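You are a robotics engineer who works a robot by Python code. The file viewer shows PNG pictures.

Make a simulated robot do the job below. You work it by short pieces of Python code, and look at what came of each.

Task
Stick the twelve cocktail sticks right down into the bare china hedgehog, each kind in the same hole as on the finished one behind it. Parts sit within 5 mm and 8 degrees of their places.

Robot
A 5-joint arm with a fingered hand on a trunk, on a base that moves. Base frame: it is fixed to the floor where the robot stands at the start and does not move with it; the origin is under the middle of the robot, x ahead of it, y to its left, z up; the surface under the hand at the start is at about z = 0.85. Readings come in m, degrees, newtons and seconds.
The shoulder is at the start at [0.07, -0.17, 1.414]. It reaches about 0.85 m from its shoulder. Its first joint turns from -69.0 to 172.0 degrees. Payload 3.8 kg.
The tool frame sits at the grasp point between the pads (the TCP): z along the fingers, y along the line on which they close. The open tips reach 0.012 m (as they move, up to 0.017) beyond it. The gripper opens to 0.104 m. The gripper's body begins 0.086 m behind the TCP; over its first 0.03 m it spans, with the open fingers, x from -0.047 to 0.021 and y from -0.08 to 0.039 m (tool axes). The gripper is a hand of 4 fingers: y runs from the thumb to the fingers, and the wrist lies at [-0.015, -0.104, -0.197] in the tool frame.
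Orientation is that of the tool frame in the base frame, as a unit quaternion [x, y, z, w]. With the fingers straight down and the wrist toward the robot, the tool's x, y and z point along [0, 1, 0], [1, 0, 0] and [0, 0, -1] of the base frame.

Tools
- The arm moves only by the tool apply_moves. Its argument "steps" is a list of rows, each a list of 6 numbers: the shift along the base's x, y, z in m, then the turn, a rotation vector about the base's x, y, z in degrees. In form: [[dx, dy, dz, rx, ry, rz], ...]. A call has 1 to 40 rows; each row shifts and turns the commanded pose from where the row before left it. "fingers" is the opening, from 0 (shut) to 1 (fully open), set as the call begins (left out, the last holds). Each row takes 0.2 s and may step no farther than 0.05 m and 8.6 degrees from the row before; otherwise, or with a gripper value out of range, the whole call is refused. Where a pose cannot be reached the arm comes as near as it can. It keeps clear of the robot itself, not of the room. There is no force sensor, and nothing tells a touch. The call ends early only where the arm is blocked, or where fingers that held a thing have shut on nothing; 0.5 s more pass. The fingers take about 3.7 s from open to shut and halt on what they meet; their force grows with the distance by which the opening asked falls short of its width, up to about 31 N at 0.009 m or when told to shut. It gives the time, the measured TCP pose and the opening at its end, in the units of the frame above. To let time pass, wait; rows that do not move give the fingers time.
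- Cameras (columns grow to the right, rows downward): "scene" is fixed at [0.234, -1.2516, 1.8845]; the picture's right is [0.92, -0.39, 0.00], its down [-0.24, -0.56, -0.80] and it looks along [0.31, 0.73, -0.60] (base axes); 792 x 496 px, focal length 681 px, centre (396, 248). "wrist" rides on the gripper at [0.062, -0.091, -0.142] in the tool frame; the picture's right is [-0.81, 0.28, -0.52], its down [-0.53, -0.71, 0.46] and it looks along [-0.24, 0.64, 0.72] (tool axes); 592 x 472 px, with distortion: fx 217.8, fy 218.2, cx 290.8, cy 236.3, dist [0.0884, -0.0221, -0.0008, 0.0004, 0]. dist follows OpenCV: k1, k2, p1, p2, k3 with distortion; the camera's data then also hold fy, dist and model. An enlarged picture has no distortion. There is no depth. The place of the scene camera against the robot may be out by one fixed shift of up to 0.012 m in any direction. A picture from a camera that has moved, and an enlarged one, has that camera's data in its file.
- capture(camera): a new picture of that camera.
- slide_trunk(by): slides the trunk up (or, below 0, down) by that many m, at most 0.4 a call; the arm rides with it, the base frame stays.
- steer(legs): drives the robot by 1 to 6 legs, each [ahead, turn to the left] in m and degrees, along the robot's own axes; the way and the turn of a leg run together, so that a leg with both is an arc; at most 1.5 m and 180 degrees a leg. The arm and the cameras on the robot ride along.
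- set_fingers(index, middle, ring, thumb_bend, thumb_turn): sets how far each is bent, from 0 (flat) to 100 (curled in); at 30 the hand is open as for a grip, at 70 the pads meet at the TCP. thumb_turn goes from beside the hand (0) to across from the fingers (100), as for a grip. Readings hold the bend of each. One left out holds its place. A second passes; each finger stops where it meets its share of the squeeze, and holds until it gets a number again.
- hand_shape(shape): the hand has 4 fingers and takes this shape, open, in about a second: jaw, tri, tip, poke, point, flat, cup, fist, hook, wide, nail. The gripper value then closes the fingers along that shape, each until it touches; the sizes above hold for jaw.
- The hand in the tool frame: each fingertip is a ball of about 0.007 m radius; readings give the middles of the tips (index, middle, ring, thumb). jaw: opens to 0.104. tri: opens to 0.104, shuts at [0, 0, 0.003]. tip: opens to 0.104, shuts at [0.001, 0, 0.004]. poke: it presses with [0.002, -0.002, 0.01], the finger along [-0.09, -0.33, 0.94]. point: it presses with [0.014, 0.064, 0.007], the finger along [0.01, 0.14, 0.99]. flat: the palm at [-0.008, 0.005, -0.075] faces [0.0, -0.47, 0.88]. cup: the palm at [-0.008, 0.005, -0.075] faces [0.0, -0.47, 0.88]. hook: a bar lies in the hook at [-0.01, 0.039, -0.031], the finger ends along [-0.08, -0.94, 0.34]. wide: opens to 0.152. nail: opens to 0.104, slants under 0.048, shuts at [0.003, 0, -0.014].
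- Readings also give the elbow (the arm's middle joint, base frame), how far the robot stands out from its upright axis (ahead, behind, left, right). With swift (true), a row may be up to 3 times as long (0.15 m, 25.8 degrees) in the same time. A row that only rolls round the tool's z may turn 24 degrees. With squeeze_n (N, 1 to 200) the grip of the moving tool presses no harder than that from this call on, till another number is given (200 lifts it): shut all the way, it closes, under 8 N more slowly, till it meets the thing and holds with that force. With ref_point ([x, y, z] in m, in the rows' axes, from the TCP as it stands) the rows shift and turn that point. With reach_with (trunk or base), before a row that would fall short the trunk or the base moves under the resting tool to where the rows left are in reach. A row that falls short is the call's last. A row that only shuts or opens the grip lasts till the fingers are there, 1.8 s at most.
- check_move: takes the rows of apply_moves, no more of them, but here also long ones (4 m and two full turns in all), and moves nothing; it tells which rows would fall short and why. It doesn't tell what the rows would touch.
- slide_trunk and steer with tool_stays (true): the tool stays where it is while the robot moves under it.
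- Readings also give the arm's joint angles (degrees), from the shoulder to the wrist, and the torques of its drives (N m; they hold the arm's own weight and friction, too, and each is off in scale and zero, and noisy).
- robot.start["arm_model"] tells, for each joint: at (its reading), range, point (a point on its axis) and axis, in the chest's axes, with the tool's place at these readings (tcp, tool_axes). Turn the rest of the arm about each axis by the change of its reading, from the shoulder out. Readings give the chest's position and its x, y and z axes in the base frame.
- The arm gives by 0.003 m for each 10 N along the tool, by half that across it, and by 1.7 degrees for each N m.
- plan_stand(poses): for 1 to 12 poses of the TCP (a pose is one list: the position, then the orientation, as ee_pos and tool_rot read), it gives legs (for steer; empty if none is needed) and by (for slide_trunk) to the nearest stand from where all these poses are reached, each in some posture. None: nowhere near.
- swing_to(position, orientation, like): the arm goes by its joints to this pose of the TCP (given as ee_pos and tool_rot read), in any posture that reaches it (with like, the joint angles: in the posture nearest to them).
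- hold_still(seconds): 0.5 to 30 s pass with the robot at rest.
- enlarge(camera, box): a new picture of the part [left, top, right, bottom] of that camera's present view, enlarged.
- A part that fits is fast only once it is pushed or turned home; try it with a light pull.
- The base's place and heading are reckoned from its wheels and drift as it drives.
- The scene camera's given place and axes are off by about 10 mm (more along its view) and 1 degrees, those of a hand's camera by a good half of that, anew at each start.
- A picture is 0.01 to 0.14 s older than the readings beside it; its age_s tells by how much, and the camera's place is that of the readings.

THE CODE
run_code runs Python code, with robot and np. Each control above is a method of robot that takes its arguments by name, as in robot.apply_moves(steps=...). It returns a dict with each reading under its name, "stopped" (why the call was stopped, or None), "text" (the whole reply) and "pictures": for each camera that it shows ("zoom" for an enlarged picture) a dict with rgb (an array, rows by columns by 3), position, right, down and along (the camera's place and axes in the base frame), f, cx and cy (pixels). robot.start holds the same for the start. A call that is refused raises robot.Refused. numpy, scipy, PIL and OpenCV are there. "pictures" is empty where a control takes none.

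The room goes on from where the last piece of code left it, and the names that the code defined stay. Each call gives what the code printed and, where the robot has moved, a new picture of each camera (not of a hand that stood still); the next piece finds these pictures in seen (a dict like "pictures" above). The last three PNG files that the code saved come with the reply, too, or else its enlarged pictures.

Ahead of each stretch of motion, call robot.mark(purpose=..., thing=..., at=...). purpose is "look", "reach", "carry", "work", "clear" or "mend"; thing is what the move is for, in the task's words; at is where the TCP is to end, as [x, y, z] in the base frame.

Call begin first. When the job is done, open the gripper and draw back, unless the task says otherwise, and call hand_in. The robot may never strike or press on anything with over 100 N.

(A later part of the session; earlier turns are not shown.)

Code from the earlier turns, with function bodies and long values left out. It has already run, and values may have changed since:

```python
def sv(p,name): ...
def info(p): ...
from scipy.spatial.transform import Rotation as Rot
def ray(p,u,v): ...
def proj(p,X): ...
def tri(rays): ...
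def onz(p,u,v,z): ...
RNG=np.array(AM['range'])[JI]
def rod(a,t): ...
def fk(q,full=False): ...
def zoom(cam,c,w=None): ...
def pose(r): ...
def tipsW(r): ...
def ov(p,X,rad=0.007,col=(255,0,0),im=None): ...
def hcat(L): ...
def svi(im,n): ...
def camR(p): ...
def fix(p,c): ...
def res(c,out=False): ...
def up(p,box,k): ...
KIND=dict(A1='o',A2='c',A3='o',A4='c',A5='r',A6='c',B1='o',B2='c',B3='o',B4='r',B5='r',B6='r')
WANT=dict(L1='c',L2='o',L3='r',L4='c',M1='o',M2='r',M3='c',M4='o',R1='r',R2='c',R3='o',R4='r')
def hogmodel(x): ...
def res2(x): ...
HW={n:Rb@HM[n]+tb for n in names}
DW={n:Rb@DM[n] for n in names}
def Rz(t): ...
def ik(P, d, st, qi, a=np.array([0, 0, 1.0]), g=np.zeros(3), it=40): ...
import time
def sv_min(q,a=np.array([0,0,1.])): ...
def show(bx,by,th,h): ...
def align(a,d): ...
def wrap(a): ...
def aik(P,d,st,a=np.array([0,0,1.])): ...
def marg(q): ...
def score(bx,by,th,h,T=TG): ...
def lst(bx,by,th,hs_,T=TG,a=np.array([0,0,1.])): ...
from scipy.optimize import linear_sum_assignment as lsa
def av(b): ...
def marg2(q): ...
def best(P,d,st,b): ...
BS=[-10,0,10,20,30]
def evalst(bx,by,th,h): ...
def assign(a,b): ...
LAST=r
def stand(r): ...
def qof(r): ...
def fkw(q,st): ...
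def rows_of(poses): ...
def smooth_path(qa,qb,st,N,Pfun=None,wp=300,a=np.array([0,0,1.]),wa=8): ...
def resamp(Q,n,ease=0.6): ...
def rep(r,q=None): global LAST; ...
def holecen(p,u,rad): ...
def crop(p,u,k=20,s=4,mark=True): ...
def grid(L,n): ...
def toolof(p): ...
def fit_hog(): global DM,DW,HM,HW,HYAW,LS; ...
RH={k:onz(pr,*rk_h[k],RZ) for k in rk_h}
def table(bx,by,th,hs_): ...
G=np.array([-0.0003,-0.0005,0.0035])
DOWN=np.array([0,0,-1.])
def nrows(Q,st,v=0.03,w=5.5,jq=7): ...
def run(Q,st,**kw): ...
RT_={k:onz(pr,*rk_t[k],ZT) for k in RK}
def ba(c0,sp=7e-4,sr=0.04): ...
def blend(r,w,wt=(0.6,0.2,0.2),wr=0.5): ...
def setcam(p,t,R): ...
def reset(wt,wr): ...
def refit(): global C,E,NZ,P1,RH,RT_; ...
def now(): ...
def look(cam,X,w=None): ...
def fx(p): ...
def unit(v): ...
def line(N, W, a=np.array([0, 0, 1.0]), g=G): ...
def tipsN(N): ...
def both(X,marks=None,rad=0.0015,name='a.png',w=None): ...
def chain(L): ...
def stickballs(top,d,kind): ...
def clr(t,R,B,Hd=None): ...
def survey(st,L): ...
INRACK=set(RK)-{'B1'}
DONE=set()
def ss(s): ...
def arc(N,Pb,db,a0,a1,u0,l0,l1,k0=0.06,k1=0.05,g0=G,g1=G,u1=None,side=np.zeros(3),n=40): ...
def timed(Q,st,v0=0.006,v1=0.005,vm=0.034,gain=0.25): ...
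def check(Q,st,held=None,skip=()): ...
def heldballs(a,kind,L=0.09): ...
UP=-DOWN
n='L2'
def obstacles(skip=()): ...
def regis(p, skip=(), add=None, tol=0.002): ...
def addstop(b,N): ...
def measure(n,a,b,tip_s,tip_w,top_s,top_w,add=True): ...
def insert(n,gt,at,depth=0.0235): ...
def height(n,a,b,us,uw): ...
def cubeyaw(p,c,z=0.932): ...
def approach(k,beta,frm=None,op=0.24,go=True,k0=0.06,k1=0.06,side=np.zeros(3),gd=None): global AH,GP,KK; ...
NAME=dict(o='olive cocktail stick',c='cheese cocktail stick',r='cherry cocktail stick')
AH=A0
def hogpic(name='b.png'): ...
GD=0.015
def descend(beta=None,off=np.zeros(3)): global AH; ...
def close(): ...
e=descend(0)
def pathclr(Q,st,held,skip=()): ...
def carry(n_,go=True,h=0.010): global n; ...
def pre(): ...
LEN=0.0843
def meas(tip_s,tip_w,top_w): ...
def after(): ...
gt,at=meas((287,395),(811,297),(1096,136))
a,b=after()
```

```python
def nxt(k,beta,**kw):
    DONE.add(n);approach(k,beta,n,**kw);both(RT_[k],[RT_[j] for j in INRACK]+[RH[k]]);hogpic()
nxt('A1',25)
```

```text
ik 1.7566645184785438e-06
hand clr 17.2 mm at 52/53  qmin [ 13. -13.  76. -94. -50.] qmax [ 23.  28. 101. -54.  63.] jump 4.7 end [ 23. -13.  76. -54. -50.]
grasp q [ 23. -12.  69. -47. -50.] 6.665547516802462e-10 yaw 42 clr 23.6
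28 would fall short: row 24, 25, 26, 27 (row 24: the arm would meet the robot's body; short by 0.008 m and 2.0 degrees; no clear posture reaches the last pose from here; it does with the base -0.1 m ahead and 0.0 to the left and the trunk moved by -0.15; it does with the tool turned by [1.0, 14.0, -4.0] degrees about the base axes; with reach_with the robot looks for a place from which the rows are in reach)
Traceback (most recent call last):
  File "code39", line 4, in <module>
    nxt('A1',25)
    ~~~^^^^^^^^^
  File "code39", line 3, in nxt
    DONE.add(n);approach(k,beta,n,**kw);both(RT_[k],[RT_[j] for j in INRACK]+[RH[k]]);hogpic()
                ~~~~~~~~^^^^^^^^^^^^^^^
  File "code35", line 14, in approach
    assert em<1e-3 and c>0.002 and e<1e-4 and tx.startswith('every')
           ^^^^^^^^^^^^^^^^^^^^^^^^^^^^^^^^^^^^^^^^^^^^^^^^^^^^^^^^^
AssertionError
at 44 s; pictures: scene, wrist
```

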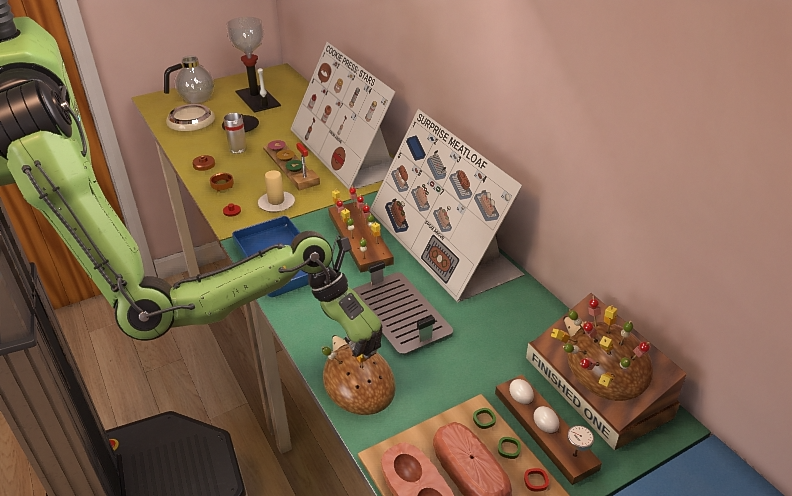

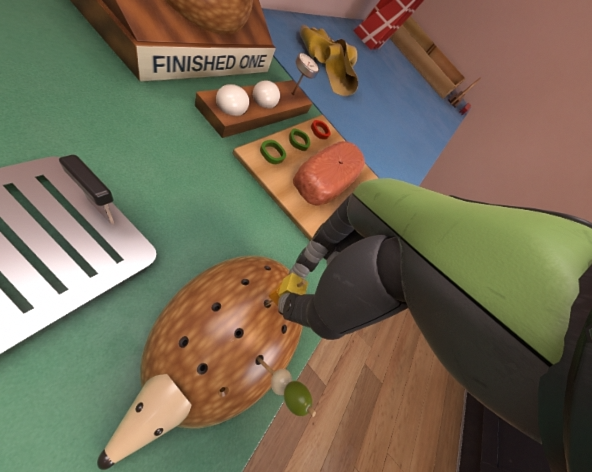

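```python
import re
N=now();LIM={}
for q1 in(10,15,20,25,30,35,40,50):
    qs=np.array([q1,0,60,-55,0.]);Qp=[N['q']+(qs-N['q'])*s for s in np.linspace(0,1,15)]+[qs+[0,-j,0,0,0] for j in range(1,24)]
    tx=robot.check_move(steps=rows_of([fkw(q,N['st']) for q in Qp]))['text'];m=re.search(r'row (\d+)',tx);LIM[q1]=-(int(m.group(1))-14) if m else -24;print(q1,LIM[q1],tx[:170].split('\n')[0])
```

```text
10 -11 would fall short: row 25, 26, 27, 28, 29, 30, 31, 32, 33, 34, 35, 36, 37 (row 25: the arm would meet the robot's body; short by 0.014 m and 1.0 degrees; no clear posture 
15 -11 would fall short: row 25, 26, 27, 28, 29, 30, 31, 32, 33, 34, 35, 36, 37 (row 25: the arm would meet the robot's body; short by 0.013 m and 1.0 degrees; no clear posture 
20 -11 would fall short: row 25, 26, 27, 28, 29, 30, 31, 32, 33, 34, 35, 36, 37 (row 25: the arm would meet the robot's body; short by 0.013 m and 1.0 degrees; no clear posture 
25 -12 would fall short: row 26, 27, 28, 29, 30, 31, 32, 33, 34, 35, 36, 37 (row 26: the arm would meet the robot's body; short by 0.004 m and 0.0 degrees; no clear posture reac
30 -14 would fall short: row 28, 29, 30, 31, 32, 33, 34, 35, 36, 37 (row 28: the arm would meet the robot's body; short by 0.009 m and 1.0 degrees; no clear posture reaches the 
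35 -15 would fall short: row 29, 30, 31, 32, 33, 34, 35, 36, 37 (row 29: the arm would meet the robot's body; short by 0.003 m and 0.0 degrees; no clear posture reaches the last
40 -17 would fall short: row 31, 32, 33, 34, 35, 36, 37 (row 31: the arm would meet the robot's body; short by 0.01 m and 1.0 degrees; no clear posture reaches the last pose fro
50 -19 would fall short: row 33, 34, 35, 36, 37 (row 33: the arm would meet the robot's body; short by 0.003 m and 0.0 degrees; the last pose is in reach with the trunk moved by
at 44 s; pictures: scene, wrist
```

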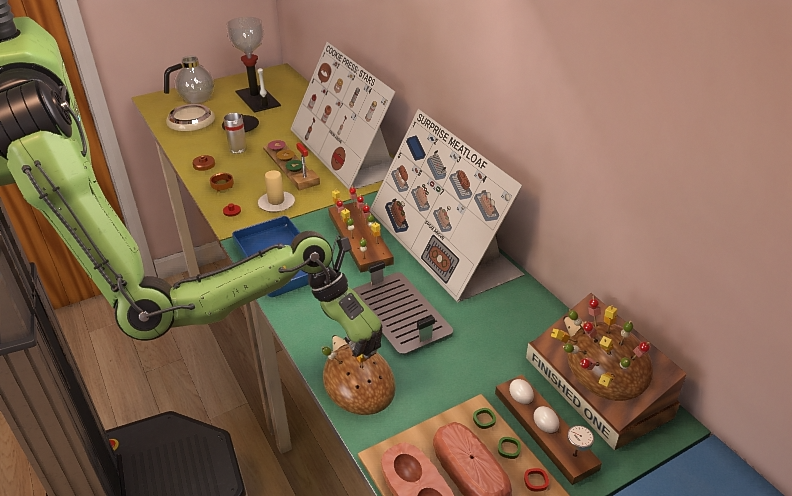

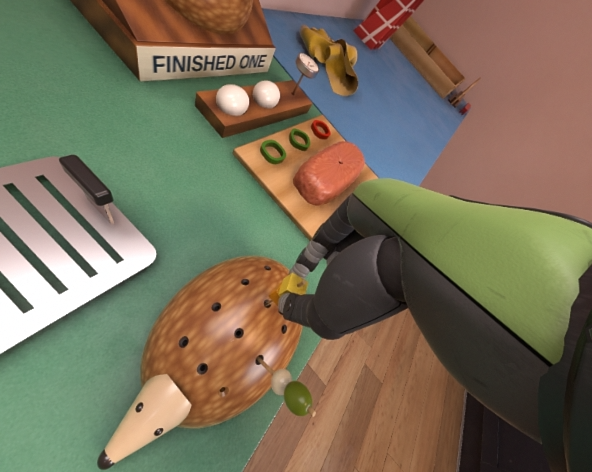

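```python
def q2lim(q1):return np.interp(q1,[20,25,30,35,40,50],[-10,-11.5,-13,-14.5,-16,-18.5])
def marg2(q): return min((q-RNG[:,0]).min(),(RNG[:,1]-q).min(),q[2]-18,(95-abs(q[4]))*0.5,(85-q[1])*.6,(q[1]-q2lim(q[0]))*4)
for be in(10,15,18):Qd=approach('A1',be,'M3',go=False);print(be,(Qd[:,1]-q2lim(Qd[:,0])).min())
remH=['M1','R3','R2','L4','M2','L3','R1','R4'];remK=['A3','B3','A4','A6','A5','B4','B5','B6']
def evalst(bx,by,th,h):
    st=(np.array([bx,by,h]),Rz(th))
    a=np.array([[min(best(HW[n]+DW[n]*s,-DW[n],st,b)[0] for s in(0.05,0.09)) for b in BS] for n in remH])
    b=np.array([[min(best(RT_[k]+[0,0,s],DOWN,st,b)[0] for s in(-0.012,0.04)) for b in BS] for k in remK]);return a,b
def assign(a,b):
    m=np.minimum(a[:,None],b[None]);sc_=np.minimum(m,20)-0.1*np.abs(BS);sc_=sc_-30*np.array([[KIND[k]=='c' and be>0 for be in BS] for k in remK])[None];bi=sc_.argmax(2);S=sc_.max(2)
    S=np.where(np.array([[WANT[n]==KIND[k] for k in remK] for n in remH]),S,-60);i,j=lsa(np.exp(-S/5))
    return round(-5*np.log(np.exp(-S[i,j]/5).mean()),1),[(remH[u],remK[v],BS[bi[u,v]],round(m[u,v,bi[u,v]])) for u,v in zip(i,j)]
t=time.time();RES={};hs_=(1.37,1.395,1.415,1.44,1.465)
for s_ in(-0.06,-0.03,0,0.02,0.04,0.06):
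    for th in(14,17,20,23,26,30):
        for h in hs_:RES[s_,th,h]=evalst(s_*np.cos(np.radians(th/2)),s_*np.sin(np.radians(th/2)),th,h)
print(time.time()-t);AS={k:assign(*v) for k,v in RES.items()}
for k in sorted(AS,key=lambda k:-AS[k][0])[:6]:print(k,AS[k])
AS2={k[:2]:assign(*[np.max([RES[k[:2]+(h,)][j] for h in hs_],0) for j in(0,1)]) for k in RES}
for k in sorted(AS2,key=lambda k:-AS2[k][0])[:4]:print(k,AS2[k])
```

```text
ik 1.7332850465167894e-06
hand clr 17.1 mm at 52/53  qmin [ 13. -11.  73. -94. -27.] qmax [ 27.  28. 101. -59.  63.] jump 3.7 end [ 27. -11.  73. -59. -27.]
grasp q [ 27. -11.  66. -53. -26.] 8.687562936212571e-10 yaw 25 clr 24.0
24 every row is in reach
10 1.1324476776087575
ik 1.7363571567525608e-06
hand clr 17.1 mm at 52/53  qmin [ 13. -12.  74. -94. -35.] qmax [ 26.  28. 101. -58.  63.] jump 4.0 end [ 26. -11.  74. -58. -35.]
grasp q [ 26. -11.  67. -51. -35.] 8.014965430983728e-10 yaw 32 clr 23.0
25 every row is in reach
15 0.23631660325002102
ik 1.7401247403962465e-06
hand clr 17.2 mm at 52/53  qmin [ 13. -12.  74. -94. -40.] qmax [ 25.  28. 101. -57.  63.] jump 4.2 end [ 25. -12.  74. -57. -40.]
grasp q [ 25. -11.  68. -50. -39.] 7.570699877162287e-10 yaw 35 clr 22.9
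26 would fall short: row 24, 25 (row 24: the arm would meet the robot's body; short by 0.007 m and 1.0 degrees; the last pose is in reach with the trunk moved by 0.05 m; with reach_with the robot looks for a place from which the rows are in reach)
18 -0.36348118372387184
16.59135675430298
(0.02, 17, 1.415) (np.float64(10.0), [('M1', 'A3', 0, 21), ('R3', 'B3', 30, 19), ('R2', 'A6', -10, 10), ('L4', 'A4', -10, 15), ('M2', 'B6', 20, 8), ('L3', 'B4', 30, 9), ('R1', 'A5', 0, 14), ('R4', 'B5', 30, 13)])
(0.02, 17, 1.44) (np.float64(9.9), [('M1', 'A3', 0, 21), ('R3', 'B3', 10, 19), ('R2', 'A4', 0, 17), ('L4', 'A6', -10, 11), ('M2', 'B4', 20, 10), ('L3', 'B5', 30, 13), ('R1', 'A5', 0, 14), ('R4', 'B6', 30, 6)])
(0, 14, 1.415) (np.float64(9.6), [('M1', 'A3', 0, 18), ('R3', 'B3', 10, 20), ('R2', 'A4', 0, 15), ('L4', 'A6', 0, 8), ('M2', 'A5', 0, 11), ('L3', 'B5', 30, 11), ('R1', 'B4', 0, 17), ('R4', 'B6', 30, 6)])
(0, 17, 1.415) (np.float64(9.6), [('M1', 'A3', 0, 22), ('R3', 'B3', 20, 20), ('R2', 'A4', 0, 16), ('L4', 'A6', 0, 11), ('M2', 'B5', 30, 12), ('L3', 'B6', 30, 10), ('R1', 'A5', 0, 14), ('R4', 'B4', 30, 6)])
(0, 14, 1.395) (np.float64(9.3), [('M1', 'A3', 0, 18), ('R3', 'B3', 20, 18), ('R2', 'A4', 0, 14), ('L4', 'A6', -10, 8), ('M2', 'A5', 0, 9), ('L3', 'B6', 30, 6), ('R1', 'B5', -10, 15), ('R4', 'B4', 30, 14)])
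(0, 17, 1.395) (np.float64(9.3), [('M1', 'A3', 0, 22), ('R3', 'B3', 30, 19), ('R2', 'A6', 0, 11), ('L4', 'A4', -10, 14), ('M2', 'B4', 30, 11), ('L3', 'B6', 30, 6), ('R1', 'A5', 0, 14), ('R4', 'B5', 30, 12)])
(0, 17) (np.float64(14.8), [('M1', 'A3', 0, 22), ('R3', 'B3', 0, 22), ('R2', 'A4', 0, 19), ('L4', 'A6', 0, 12), ('M2', 'B5', 20, 15), ('L3', 'B6', 0, 13), ('R1', 'A5', 0, 15), ('R4', 'B4', 30, 17)])
(0.02, 17) (np.float64(14.2), [('M1', 'A3', 0, 21), ('R3', 'B3', 10, 21), ('R2', 'A4', 0, 18), ('L4', 'A6', 0, 11), ('M2', 'B5', 30, 14), ('L3', 'B6', -10, 14), ('R1', 'A5', 0, 14), ('R4', 'B4', 30, 18)])
(0, 20) (np.float64(13.8), [('M1', 'A3', 0, 25), ('R3', 'B3', 10, 20), ('R2', 'A4', 0, 22), ('L4', 'A6', 0, 15), ('M2', 'A5', 20, 10), ('L3', 'B5', 30, 17), ('R1', 'B4', 0, 23), ('R4', 'B6', 30, 14)])
(0, 14) (np.float64(13.3), [('M1', 'B3', 0, 21), ('R3', 'A3', 0, 19), ('R2', 'A4', 0, 16), ('L4', 'A6', -10, 10), ('M2', 'A5', 0, 12), ('L3', 'B5', 0, 14), ('R1', 'B4', 0, 17), ('R4', 'B6', -10, 11)])
at 44 s; pictures: scene, wrist
```

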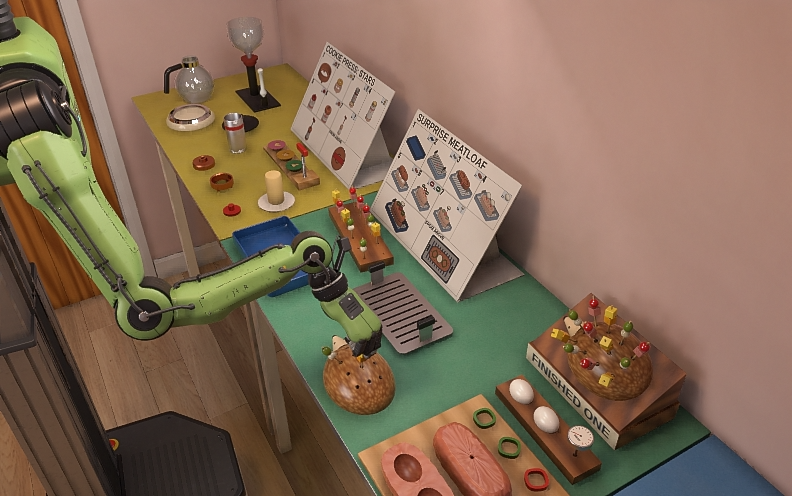

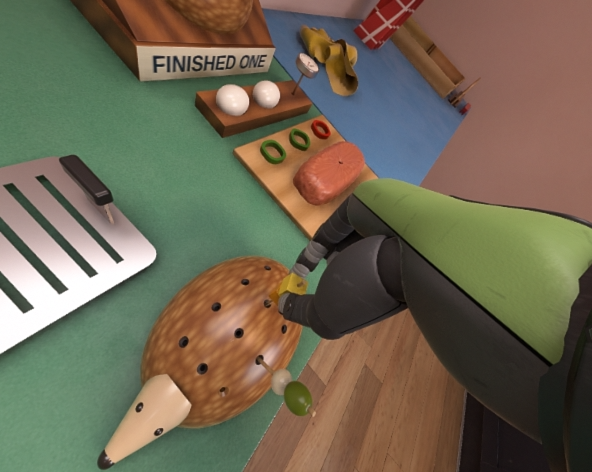

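```python
survey(stand(LAST),[('M4',11)]);n='M3';nxt('A1',11)
```

```text
M4 11 [ 44.  26.  37. -96.  72.] [  47.   28.   39. -102.   72.] yaw -101 {'M3': np.float64(5.9)}
ik 1.7336480556609332e-06
hand clr 17.1 mm at 52/53  qmin [ 13. -11.  73. -94. -29.] qmax [ 27.  28. 101. -59.  63.] jump 3.8 end [ 27. -11.  73. -59. -29.]
grasp q [ 27. -11.  66. -52. -28.] 8.568216927753367e-10 yaw 27 clr 23.7
24 every row is in reach
t 45.6 stop None ee [ 0.509  -0.3984  0.9592] q [ 12.7  26.6  90.4 -85.7  61.4] plan None chest [ 0.0001 -0.0006  1.4142] meas-fk mm [0.1 0.1 1.6] [ 0.04  0.03 -0.22] open 0.0244 [0.0002, 0.0184, 0.0039] [0.0005, -0.02, 0.0024]
t 50.7 stop None ee [ 0.6423 -0.0439  0.9571] q [ 26.6 -10.9  72.5 -58.8 -28.7] plan [ 26.6 -11.   72.7 -59.1 -28.7] chest [ 0.0004 -0.0006  1.4143] meas-fk mm [0.7 1.8 0.1] [0.16 0.03 0.06] open 0.0244 [0.0002, 0.0184, 0.0039] [0.0005, -0.02, 0.0024]
  err mm [ 0.39 -0.24 -2.16] deg [-0.01  0.05 -0.1 ]
at 51 s; pictures: scene, wrist, a.png, b.png
```

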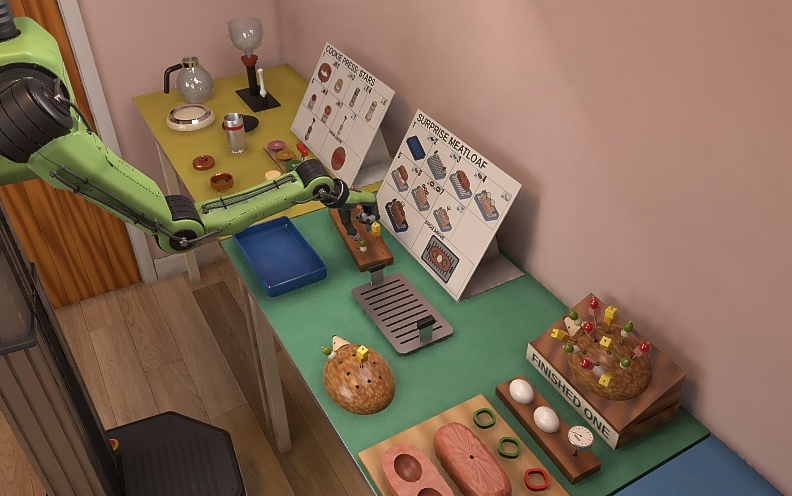

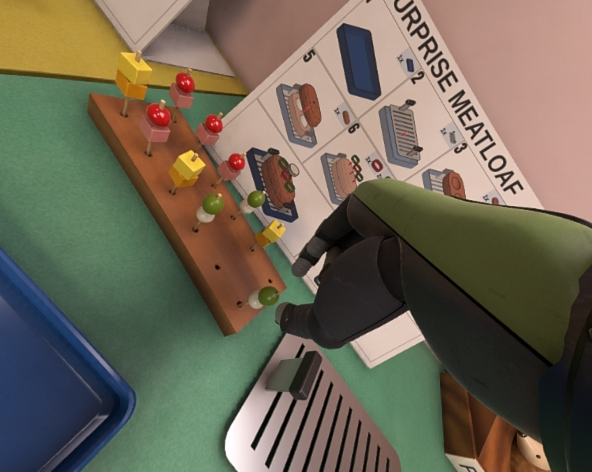

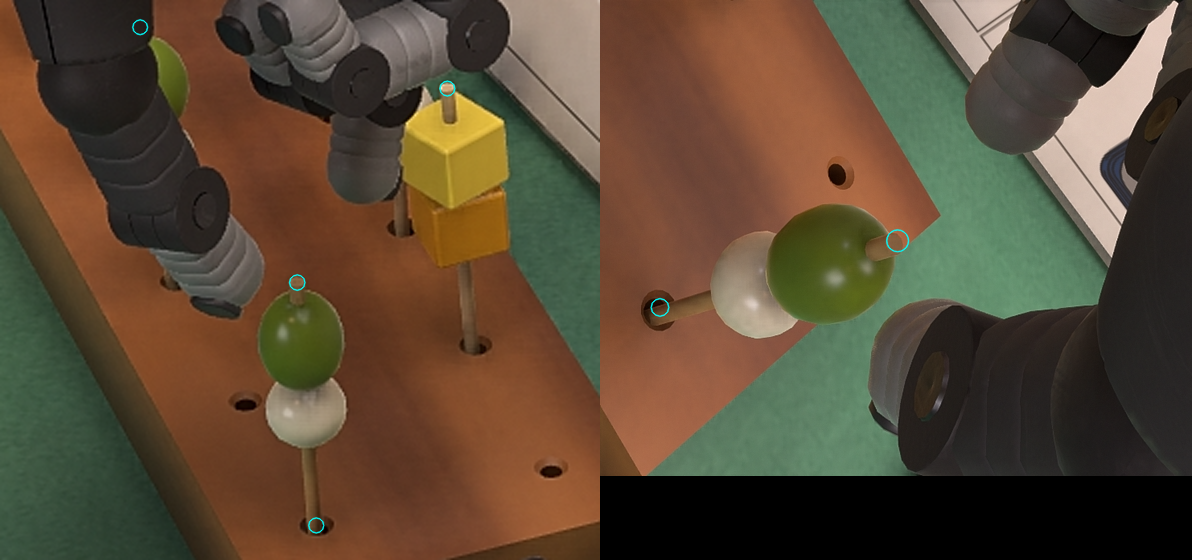

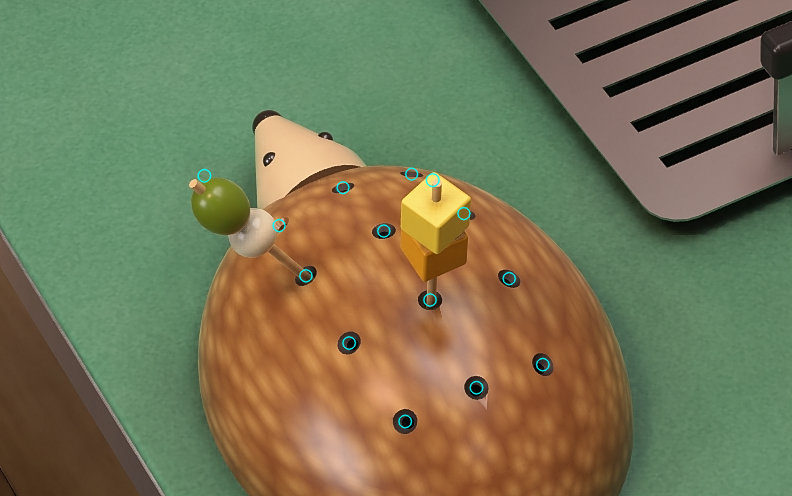

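```python
def grab(beta=None,off=np.zeros(3)):
    e=descend(beta,off)
    if abs(e[0])<0.0012 and abs(e[2])<0.0016 and abs(e[1])<0.002: close()
    else: print('NOT CLOSED')
    return both(RT_[KK]+DOWN*0.025,[RT_[KK],RH[KK]])
a,b=grab()
```

```text
hand clr 23.7 mm at 5/6  qmin [ 27. -11.  66. -59. -29.] qmax [ 27. -11.  72. -53. -28.] jump 1.8 end [ 27. -11.  66. -53. -28.]
t 51.9 stop None ee [ 0.6436 -0.0435  0.93  ] q [ 26.8 -10.6  66.5 -53.  -28.2] plan [ 26.7 -10.6  66.3 -52.6 -28.1] chest [ 0.0002 -0.0005  1.4143] meas-fk mm [1.  0.3 1.2] [ 0.07 -0.02  0.01] open 0.0244 [0.0002, 0.0184, 0.0039] [0.0005, -0.02, 0.0024]
  err mm [ 0.06 -0.55  1.78] deg [ 0.01 -0.01  0.08]
item in tool - G [0.8 0.1 1.7] yaw 27
NOT CLOSED
at 52 s; pictures: scene, wrist, a.png
```

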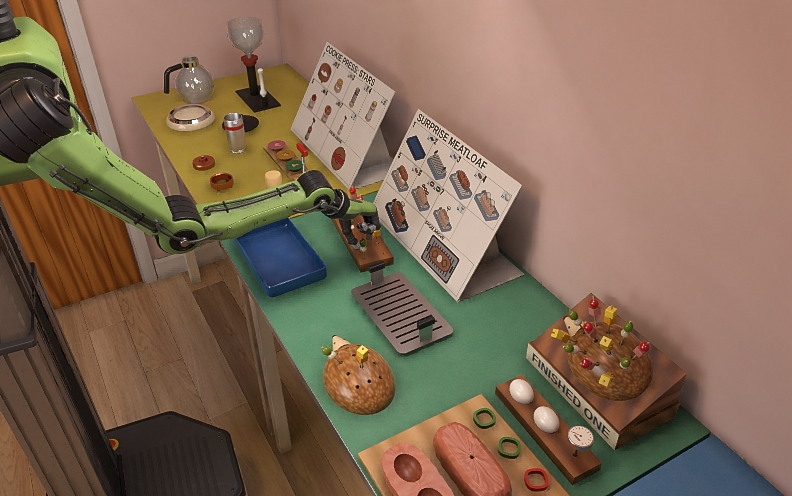

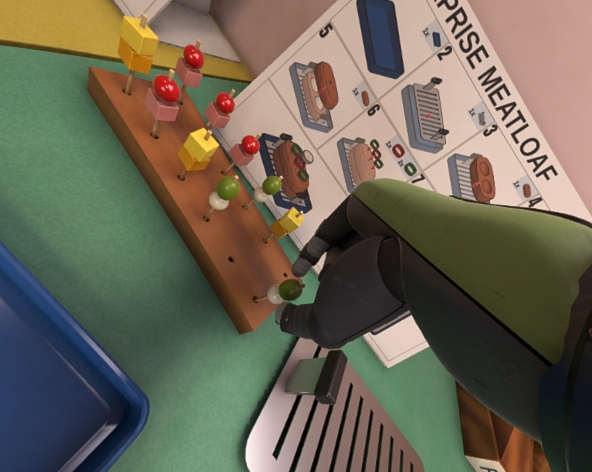

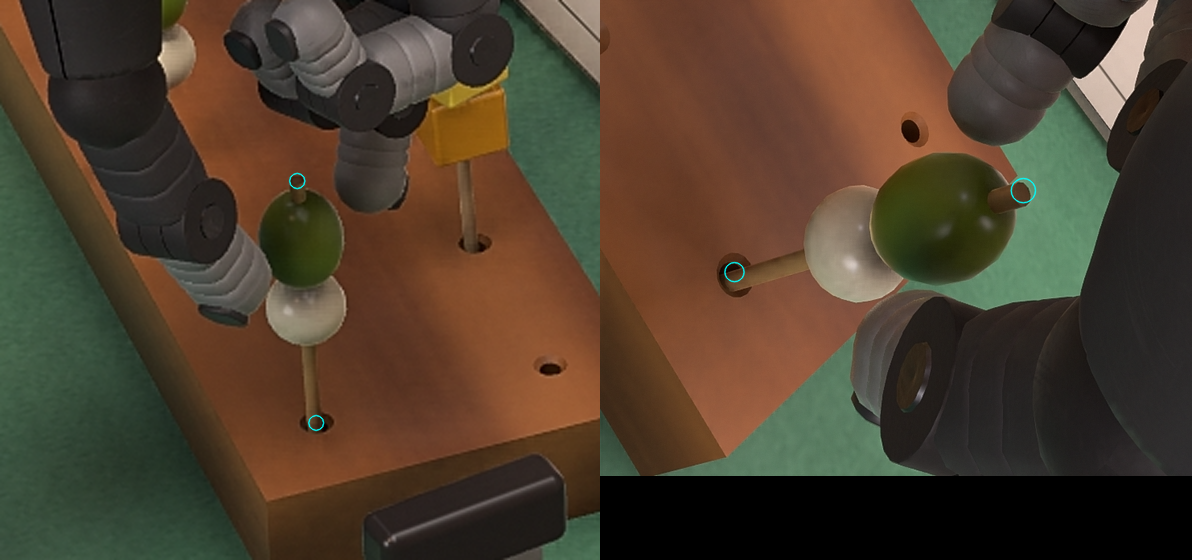

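```python
N=now();CMD=N['t'].copy();HIST=[]
def run(Q,st,**kw):
    global CMD
    rows=rows_of([fkw(q,st) for q in Q]);r=robot.apply_moves(steps=rows,**kw);rep(r,Q[-1]);n_=now();p,R=fkw(Q[-1],st);CMD=CMD+np.array(rows)[:,:3].sum(0);HIST.append(n_['t']-CMD)
    print('  err mm',((n_['t']-p)*1e3).round(2),'deg',np.degrees(Rot.from_matrix(n_['R']@R.T).as_rotvec()).round(2),'vs cmd',(HIST[-1]*1e3).round(2));assert r['stopped'] is None;return r
close();assert 0.009<LAST['opening']<0.016
a,b=carry('M4',h=0.012)
```

```text
t 53.4 stop None ee [ 0.6436 -0.0431  0.9301] q [ 26.8 -10.7  66.5 -53.  -28.2] plan None chest [ 0.0001 -0.0004  1.4143] meas-fk mm [ 1.1 -0.6  1.1] [-0.02 -0.02 -0.03] open 0.0115 [0.0006, 0.0124, 0.0033] [0.0006, -0.0144, 0.0032]
43 (0.03, 0.09, 0.05, 0.03) 0.012295876573283963
hand clr 24.2 mm at 0/53 stick clr 12.3 at 41 qmin [  27.  -11.   39. -106.  -29.] qmax [ 47.  29.  88. -53.  72.] jump 4.1 end [  46.   28.   39. -101.   72.]
tip path [[0.646, -0.039, 0.857], [0.646, -0.039, 0.879], [0.645, -0.05, 0.911], [0.641, -0.103, 0.936], [0.627, -0.183, 0.949], [0.599, -0.273, 0.953], [0.561, -0.356, 0.949], [0.527, -0.415, 0.937], [0.512, -0.433, 0.919]]
33 every row is in reach
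t 60.3 stop None ee [ 0.5125 -0.4592  0.9769] q [  46.    28.1   39.3 -101.1   72.4] plan [  46.5   28.    38.6 -101.    72.1] chest [ 0.0002 -0.0007  1.4143] meas-fk mm [-0.9 -0.4 -0.8] [-0.01  0.04 -0.1 ] open 0.012 [0.0006, 0.0106, 0.0038] [0.0003, -0.0151, 0.0034]
  err mm [-0.75 -0.79 -1.25] deg [-0.3  -0.18 -0.1 ] vs cmd [-0.84  0.15 -1.03]
expected tip [279. 356.] [798. 262.]
at 60 s; pictures: scene, wrist, a.png
```

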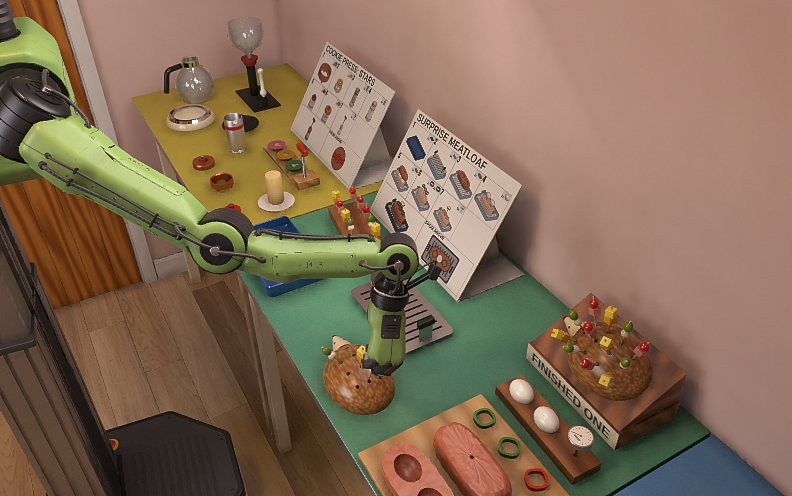

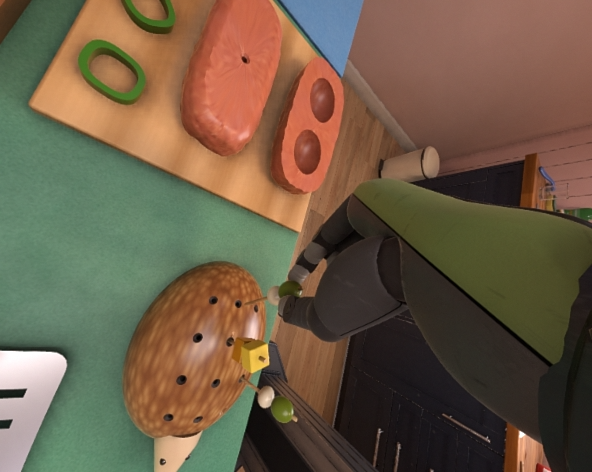

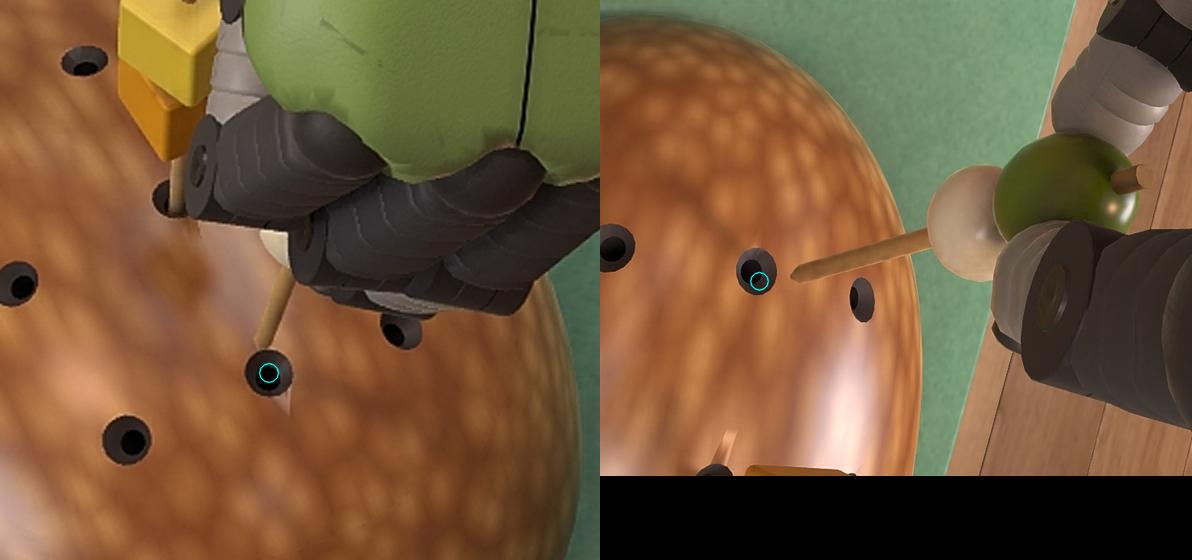

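```python
regis.__defaults__=((),None,0.003)
N=now();regis(b,add=addstop(b,N));refit()
def meas(tip_s,tip_w,top_w,add=True):
    N=now();qa=regis(a,skip=[n]);qb=regis(b,add=addstop(b,N) if add else None);tip,e=tri([ray(qa,*tip_s),ray(qb,tip_w[0]-600,tip_w[1])])
    o,dd=ray(qb,top_w[0]-600,top_w[1]);m=(tip-o)@dd;top=o+dd*(m-np.sqrt(LEN**2-((tip-o)@(tip-o)-m*m)));d=unit(tip-top);v=tip-HW[n];h=v@DW[n]
    print('gap',(np.linalg.norm(e[0])*2e3).round(2),'height %.1f'%(h*1e3),'lat',((v-h*DW[n])*1e3).round(2),'ang %.2f'%np.degrees(np.arccos(-d@DW[n])),'tool tip',N['R'].T@(tip-N['t']),'centre',N['R'].T@(top+d*GD-N['t']))
    assert np.linalg.norm(e[0])<5e-4 and np.linalg.norm(N['R'].T@(top+d*GD-N['t'])-G)<0.005
    return N['R'].T@(tip-N['t']),N['R'].T@d
svi(hcat([crop(a,(261,347),40,4),crop(b,(190,277),40,4),crop(b,(542,176),40,4)]),'b.png')
gt,at=meas((261,347),(790,277),(1142,176),False)
```

```text
reg 2 [-0.51 -1.68] spread [0.02 0.02]
[-0.005  -0.0022 -0.0074 -0.0081 -0.0079  0.0038 -0.0012 -0.0052  0.0075  0.0054  0.0012 -0.0045] cost 38.978272399057886 545 
sd [0.0018 0.0015 0.0022 0.001  0.0012 0.0013 0.0003 0.0004 0.0005 0.0014 0.0012 0.001 ]
[[ 0.    0.17 -0.43 -0.12 -0.02 -0.01  0.02]
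 [ 1.    0.19 -0.3   0.32 -0.02 -0.    0.01]
 [ 2.   -0.1  -0.14 -0.2   0.01 -0.   -0.03]
 [ 3.   -0.22  0.27 -0.28  0.02  0.01 -0.01]
 [ 4.    0.2  -0.17  0.09 -0.   -0.    0.  ]
 [ 5.   -0.06  0.32 -0.2   0.    0.    0.01]
 [ 6.    0.21  0.01  0.12 -0.   -0.    0.  ]
 [ 7.   -0.42  0.45  0.28  0.01  0.01  0.  ]]
hog 4.361527059279742 0.0618932695704576 [ 0.0182 -0.1007  5.5875] 6.772360977702057e-05
0.8744835860065733 0.9383394149513606 []
  reg 2 [0.01 0.01] spread [0.02 0.02]
  reg 2 [-0.28 -0.68] spread [0.01 0.01]
gap 0.09 height 8.5 lat [-1.98  1.54  0.7 ] ang 0.56 tool tip [ 0.0123 -0.0021  0.0746] centre [-0.     -0.0021  0.0064]
at 60 s; pictures: b.png
```

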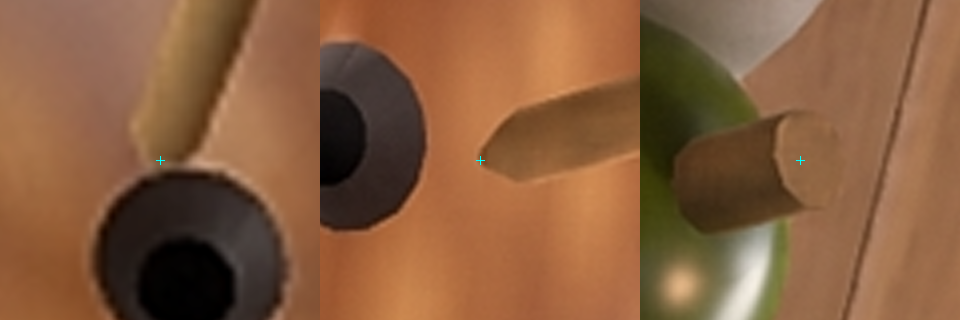

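```python
gt,at=meas((259,346),(790,277),(1144,176),False);insert(n,gt,at,0.0235);a,b=after()
```

```text
reg 2 [0.01 0.01] spread [0.02 0.02]
  reg 2 [-0.28 -0.68] spread [0.01 0.01]
gap 0.26 height 8.5 lat [-2.12  1.65  0.75] ang 0.39 tool tip [ 0.0121 -0.0022  0.0747] centre [-0.0003 -0.0019  0.0065]
hand clr 8.7 mm at 10/11  qmin [  44.   26.   37. -101.   72.] qmax [ 46.  28.  39. -96.  73.] jump 0.8 end [ 44.  26.  37. -96.  73.]
t 62.8 stop None ee [ 0.5139 -0.4497  0.949 ] q [ 44.9  26.5  36.3 -95.9  72.7] plan [ 44.4  26.5  37.1 -96.   72.8] chest [ 0.0002 -0.0006  1.4143] meas-fk mm [-0.4 -1.6  0.8] [-0.07  0.01 -0.  ] open 0.012 [0.0006, 0.0106, 0.0038] [0.0003, -0.0151, 0.0034]
  err mm [ 0.27 -0.2   1.46] deg [ 0.29  0.23 -0.09] vs cmd [-0.57 -0.05  0.43]
tip depth if no slip 22.0 [15.21, 4.7, 0.16, 5.48, 0.16, -0.04, -0.02]
at 63 s; pictures: scene, wrist, a.png
```

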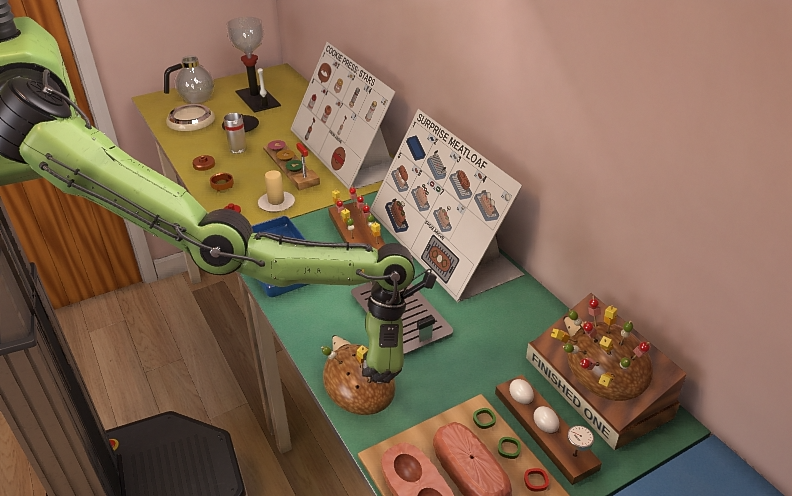

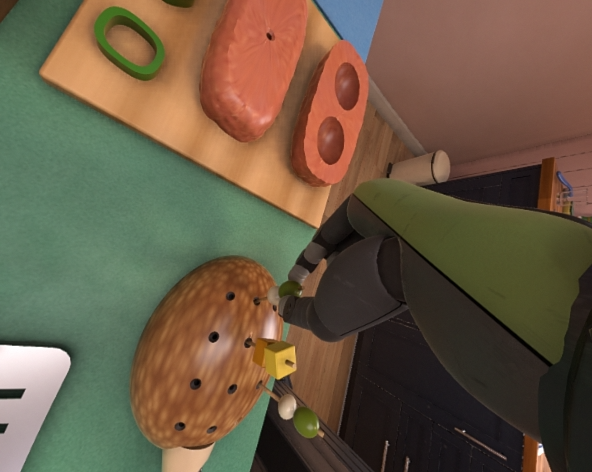

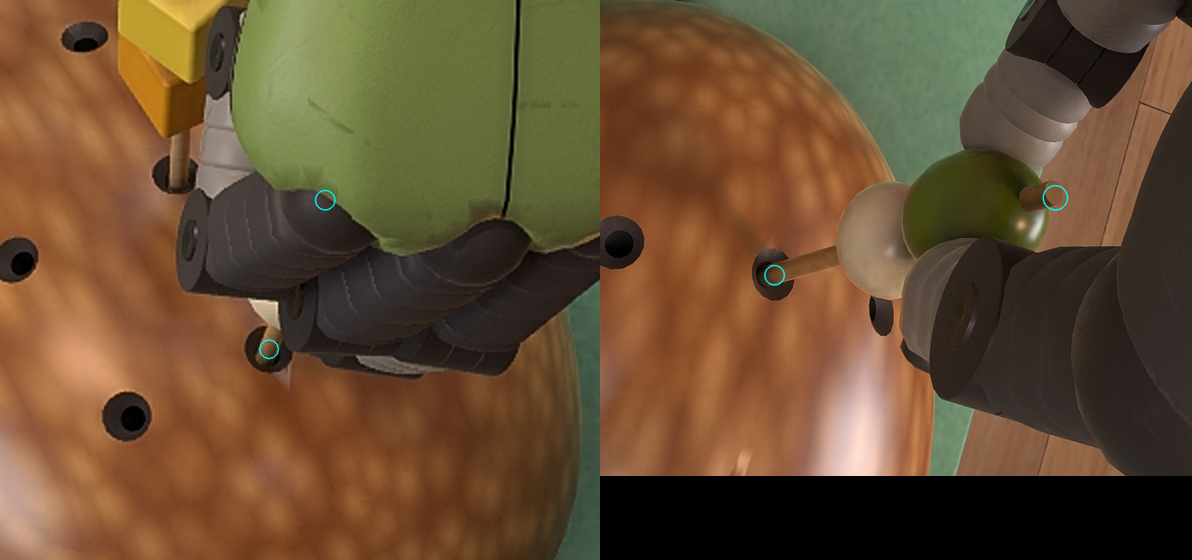

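```python
nxt('B2',-3)
```

```text
ik 1.821853647858522e-06
hand clr 9.1 mm at 0/53  qmin [  24.  -13.   36. -106.  -16.] qmax [ 47.  28.  91. -50.  73.] jump 5.1 end [ 43. -13.  45. -50. -16.]
grasp q [ 45. -12.  33. -41. -15.] 3.6415595288355376e-07 yaw 20 clr 19.2
31 every row is in reach
t 64.3 stop None ee [ 0.5136 -0.4499  0.9488] q [ 44.8  26.5  36.4 -95.9  72.7] plan None chest [ 0.0002 -0.0006  1.4142] meas-fk mm [-0.4 -1.7  1.1] [-0.04 -0.   -0.03] open 0.0253 [0.0, 0.0202, 0.0035] [0.0008, -0.0209, 0.0031]
t 70.8 stop None ee [0.6936 0.0063 0.958 ] q [ 42.9 -12.7  44.2 -50.  -15.8] plan [ 42.7 -12.7  44.7 -50.5 -16. ] chest [ 0.0002 -0.0005  1.4143] meas-fk mm [0.2 0.1 0.1] [0.04 0.23 0.03] open 0.0254 [0.0, 0.0202, 0.0035] [0.0008, -0.0209, 0.0031]
  err mm [ 0.85  0.75 -0.34] deg [ 0.08 -0.14 -0.08] vs cmd [0.28 0.71 0.09]
at 71 s; pictures: scene, wrist, a.png, b.png
```

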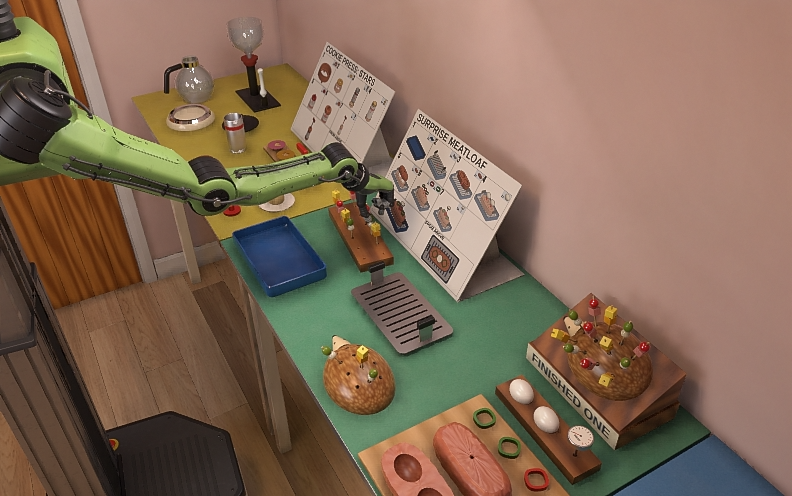

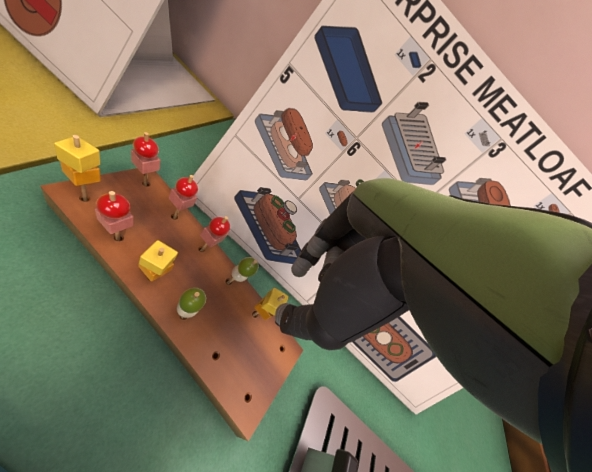

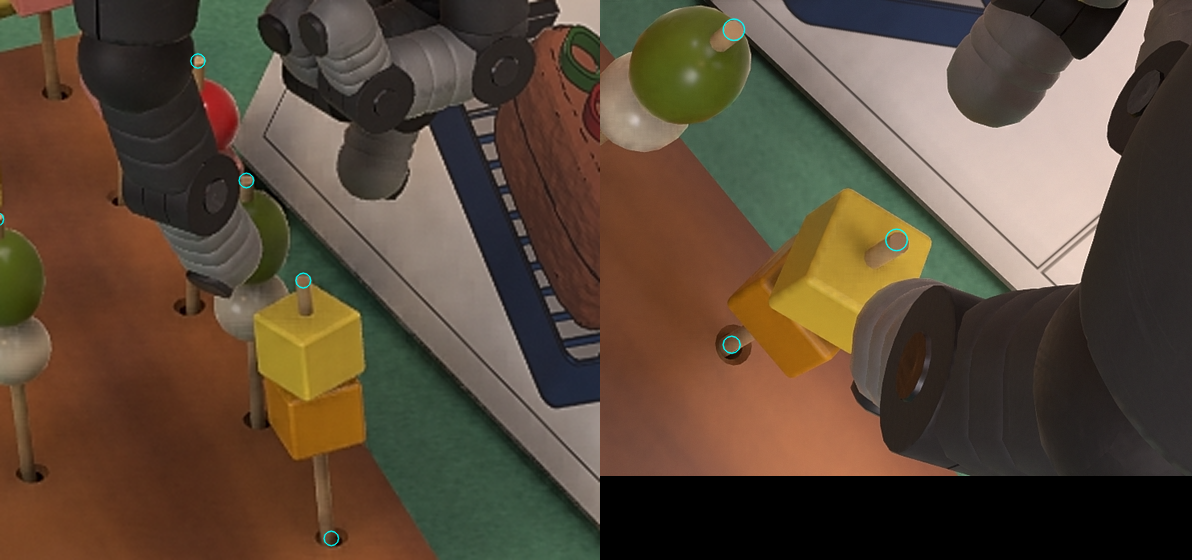

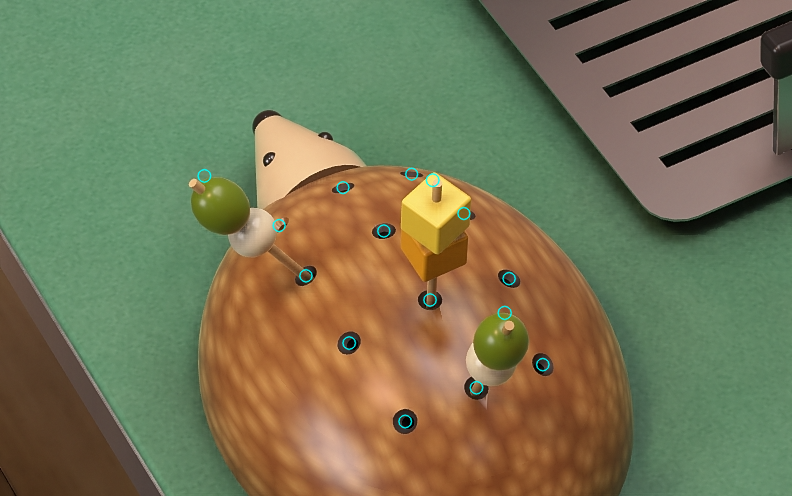

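```python
def grab(beta=None,off=np.zeros(3)):
    e=descend(beta,off);ax=e@AH;la=e-ax*AH
    if abs(la[0])<0.0013 and abs(ax)<(0.0015 if KIND[KK]=='r' else 0.0025) and abs(e[1])<0.002: close();return 0.009<LAST['opening']<0.016
    print('NOT CLOSED');both(RT_[KK]+DOWN*0.025,[RT_[KK],RH[KK]]);return False
if grab(): a,b=carry('L1',h=0.012)
```

```text
hand clr 19.3 mm at 5/6  qmin [ 43. -13.  33. -50. -16.] qmax [ 45. -12.  44. -41. -14.] jump 3.2 end [ 45. -12.  33. -41. -14.]
t 72.0 stop None ee [0.695  0.0036 0.9253] q [ 45.6 -12.   32.4 -40.8 -15. ] plan [ 45.3 -12.   33.2 -41.3 -14.5] chest [ 0.0003 -0.0004  1.4142] meas-fk mm [0.8 0.2 0.8] [-0.    0.12  0.07] open 0.0254 [0.0, 0.0202, 0.0035] [0.0008, -0.0209, 0.0031]
  err mm [ 0.39 -0.79 -1.73] deg [-0.35  0.02  0.48] vs cmd [ 0.66 -0.08 -1.64]
item in tool - G [ 0.9 -0.  -1.7] yaw 20
t 73.5 stop None ee [0.6949 0.0034 0.9256] q [ 45.6 -12.   32.5 -40.9 -15. ] plan None chest [ 0.0002 -0.0004  1.4142] meas-fk mm [0.6 0.  0.5] [0.09 0.06 0.01] open 0.0127 [0.001, 0.0112, 0.0035] [0.0002, -0.0144, 0.0033]
54 (0.03, 0.09, 0.05, 0.03) 0.018834023135300665
hand clr 19.9 mm at 0/53 stick clr 18.8 at 0 qmin [-25. -13.  32. -66. -21.] qmax [ 46.  33. 120. -27.  10.] jump 3.3 end [-24.  32. 114. -27.   9.]
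tip path [[0.698, -0.0, 0.853], [0.698, -0.0, 0.875], [0.694, -0.009, 0.906], [0.674, -0.049, 0.93], [0.638, -0.111, 0.942], [0.586, -0.182, 0.945], [0.528, -0.249, 0.94], [0.481, -0.301, 0.929], [0.468, -0.325, 0.912]]
24 every row is in reach
t 78.5 stop None ee [ 0.4374 -0.3063  0.9663] q [-24.3  31.8 114.7 -27.4   9.4] plan [-24.2  31.9 114.3 -26.8   9.3] chest [ 0.0002 -0.0005  1.4142] meas-fk mm [ 1.2 -0.9  0.4] [ 0.01 -0.03 -0.04] open 0.0128 [0.0015, 0.0115, 0.0035] [0.0002, -0.0144, 0.0033]
  err mm [-1.34  1.01  0.27] deg [ 0.17  0.22 -0.16] vs cmd [-0.67  0.88 -0.94]
expected tip [395. 390.] [821. 286.]
at 79 s; pictures: scene, wrist, a.png
```

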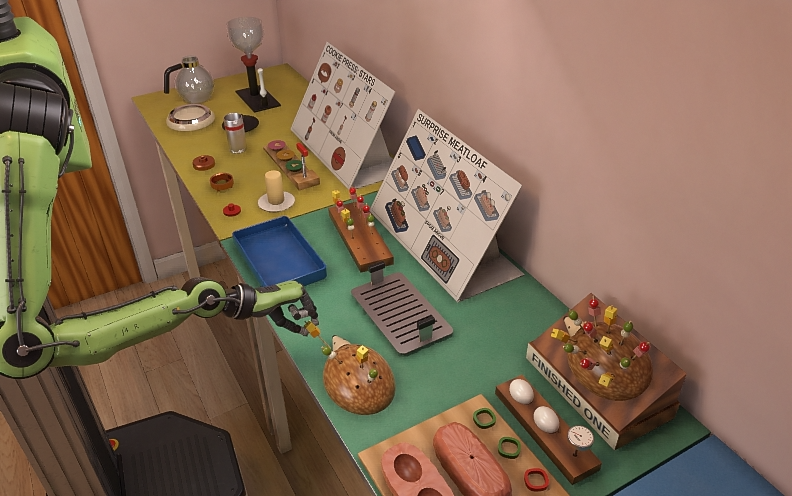

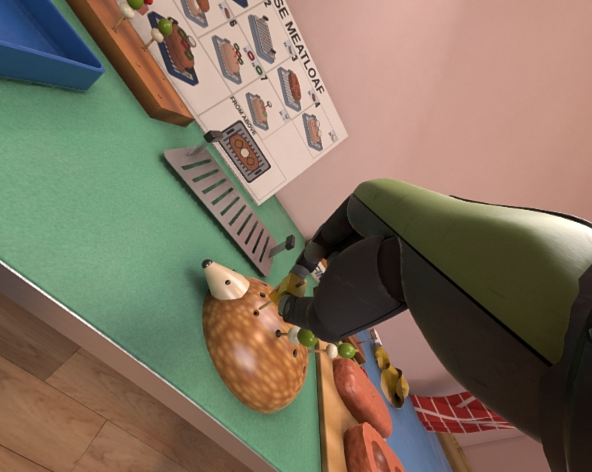

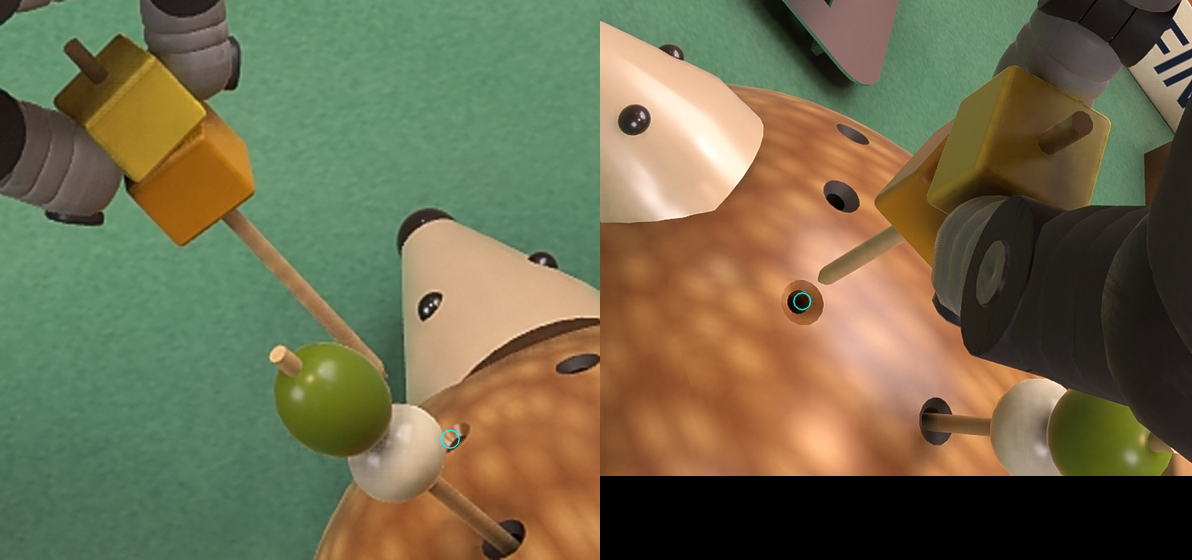

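```python
gt,at=meas((388,378),(819,281),(1083,122))
N=now();top,e=tri([ray(fx(a),72,45),ray(regis(b),483,122)]);print(np.linalg.norm(top-N['t']-N['R']@gt),e)
assert abs(np.linalg.norm(top-N['t']-N['R']@gt)-LEN)<0.001
insert(n,gt,at,0.0235);a,b=after()
```

```text
no holes
  reg 1 [-0.04  0.27] spread [0.]
gap 0.42 height 15.0 lat [-0.91  1.97 -1.22] ang 0.94 tool tip [-0.002   0.0004  0.0709] centre [ 0.0008 -0.0004  0.0017]
  reg 1 [-0.04  0.27] spread [0.]
0.0846555137906057 [array([0., 0., 0.]), array([-0., -0., -0.])]
hand clr 24.8 mm at 11/12  qmin [-24.  28. 106. -27.   7.] qmax [-20.  32. 115. -23.   9.] jump 1.0 end [-20.  28. 106. -23.   7.]
t 81.2 stop None ee [ 0.4554 -0.3179  0.9355] q [-19.8  28.  105.5 -22.3   6.5] plan [-19.8  27.9 105.6 -22.8   6.5] chest [-0.0005 -0.0003  1.4148] meas-fk mm [-0.6  0.  -1.2] [-0.    0.06 -0.04] open 0.013 [0.0015, 0.0115, 0.0035] [0.0002, -0.0144, 0.0033]
  err mm [-0.   -0.14  1.14] deg [-0.06 -0.37  0.25] vs cmd [-0.67  0.74  0.19]
tip depth if no slip 22.6 [2.71, 4.82, 0.1, 5.07, 0.18, 0.66, -0.01]
at 81 s; pictures: scene, wrist, a.png
```

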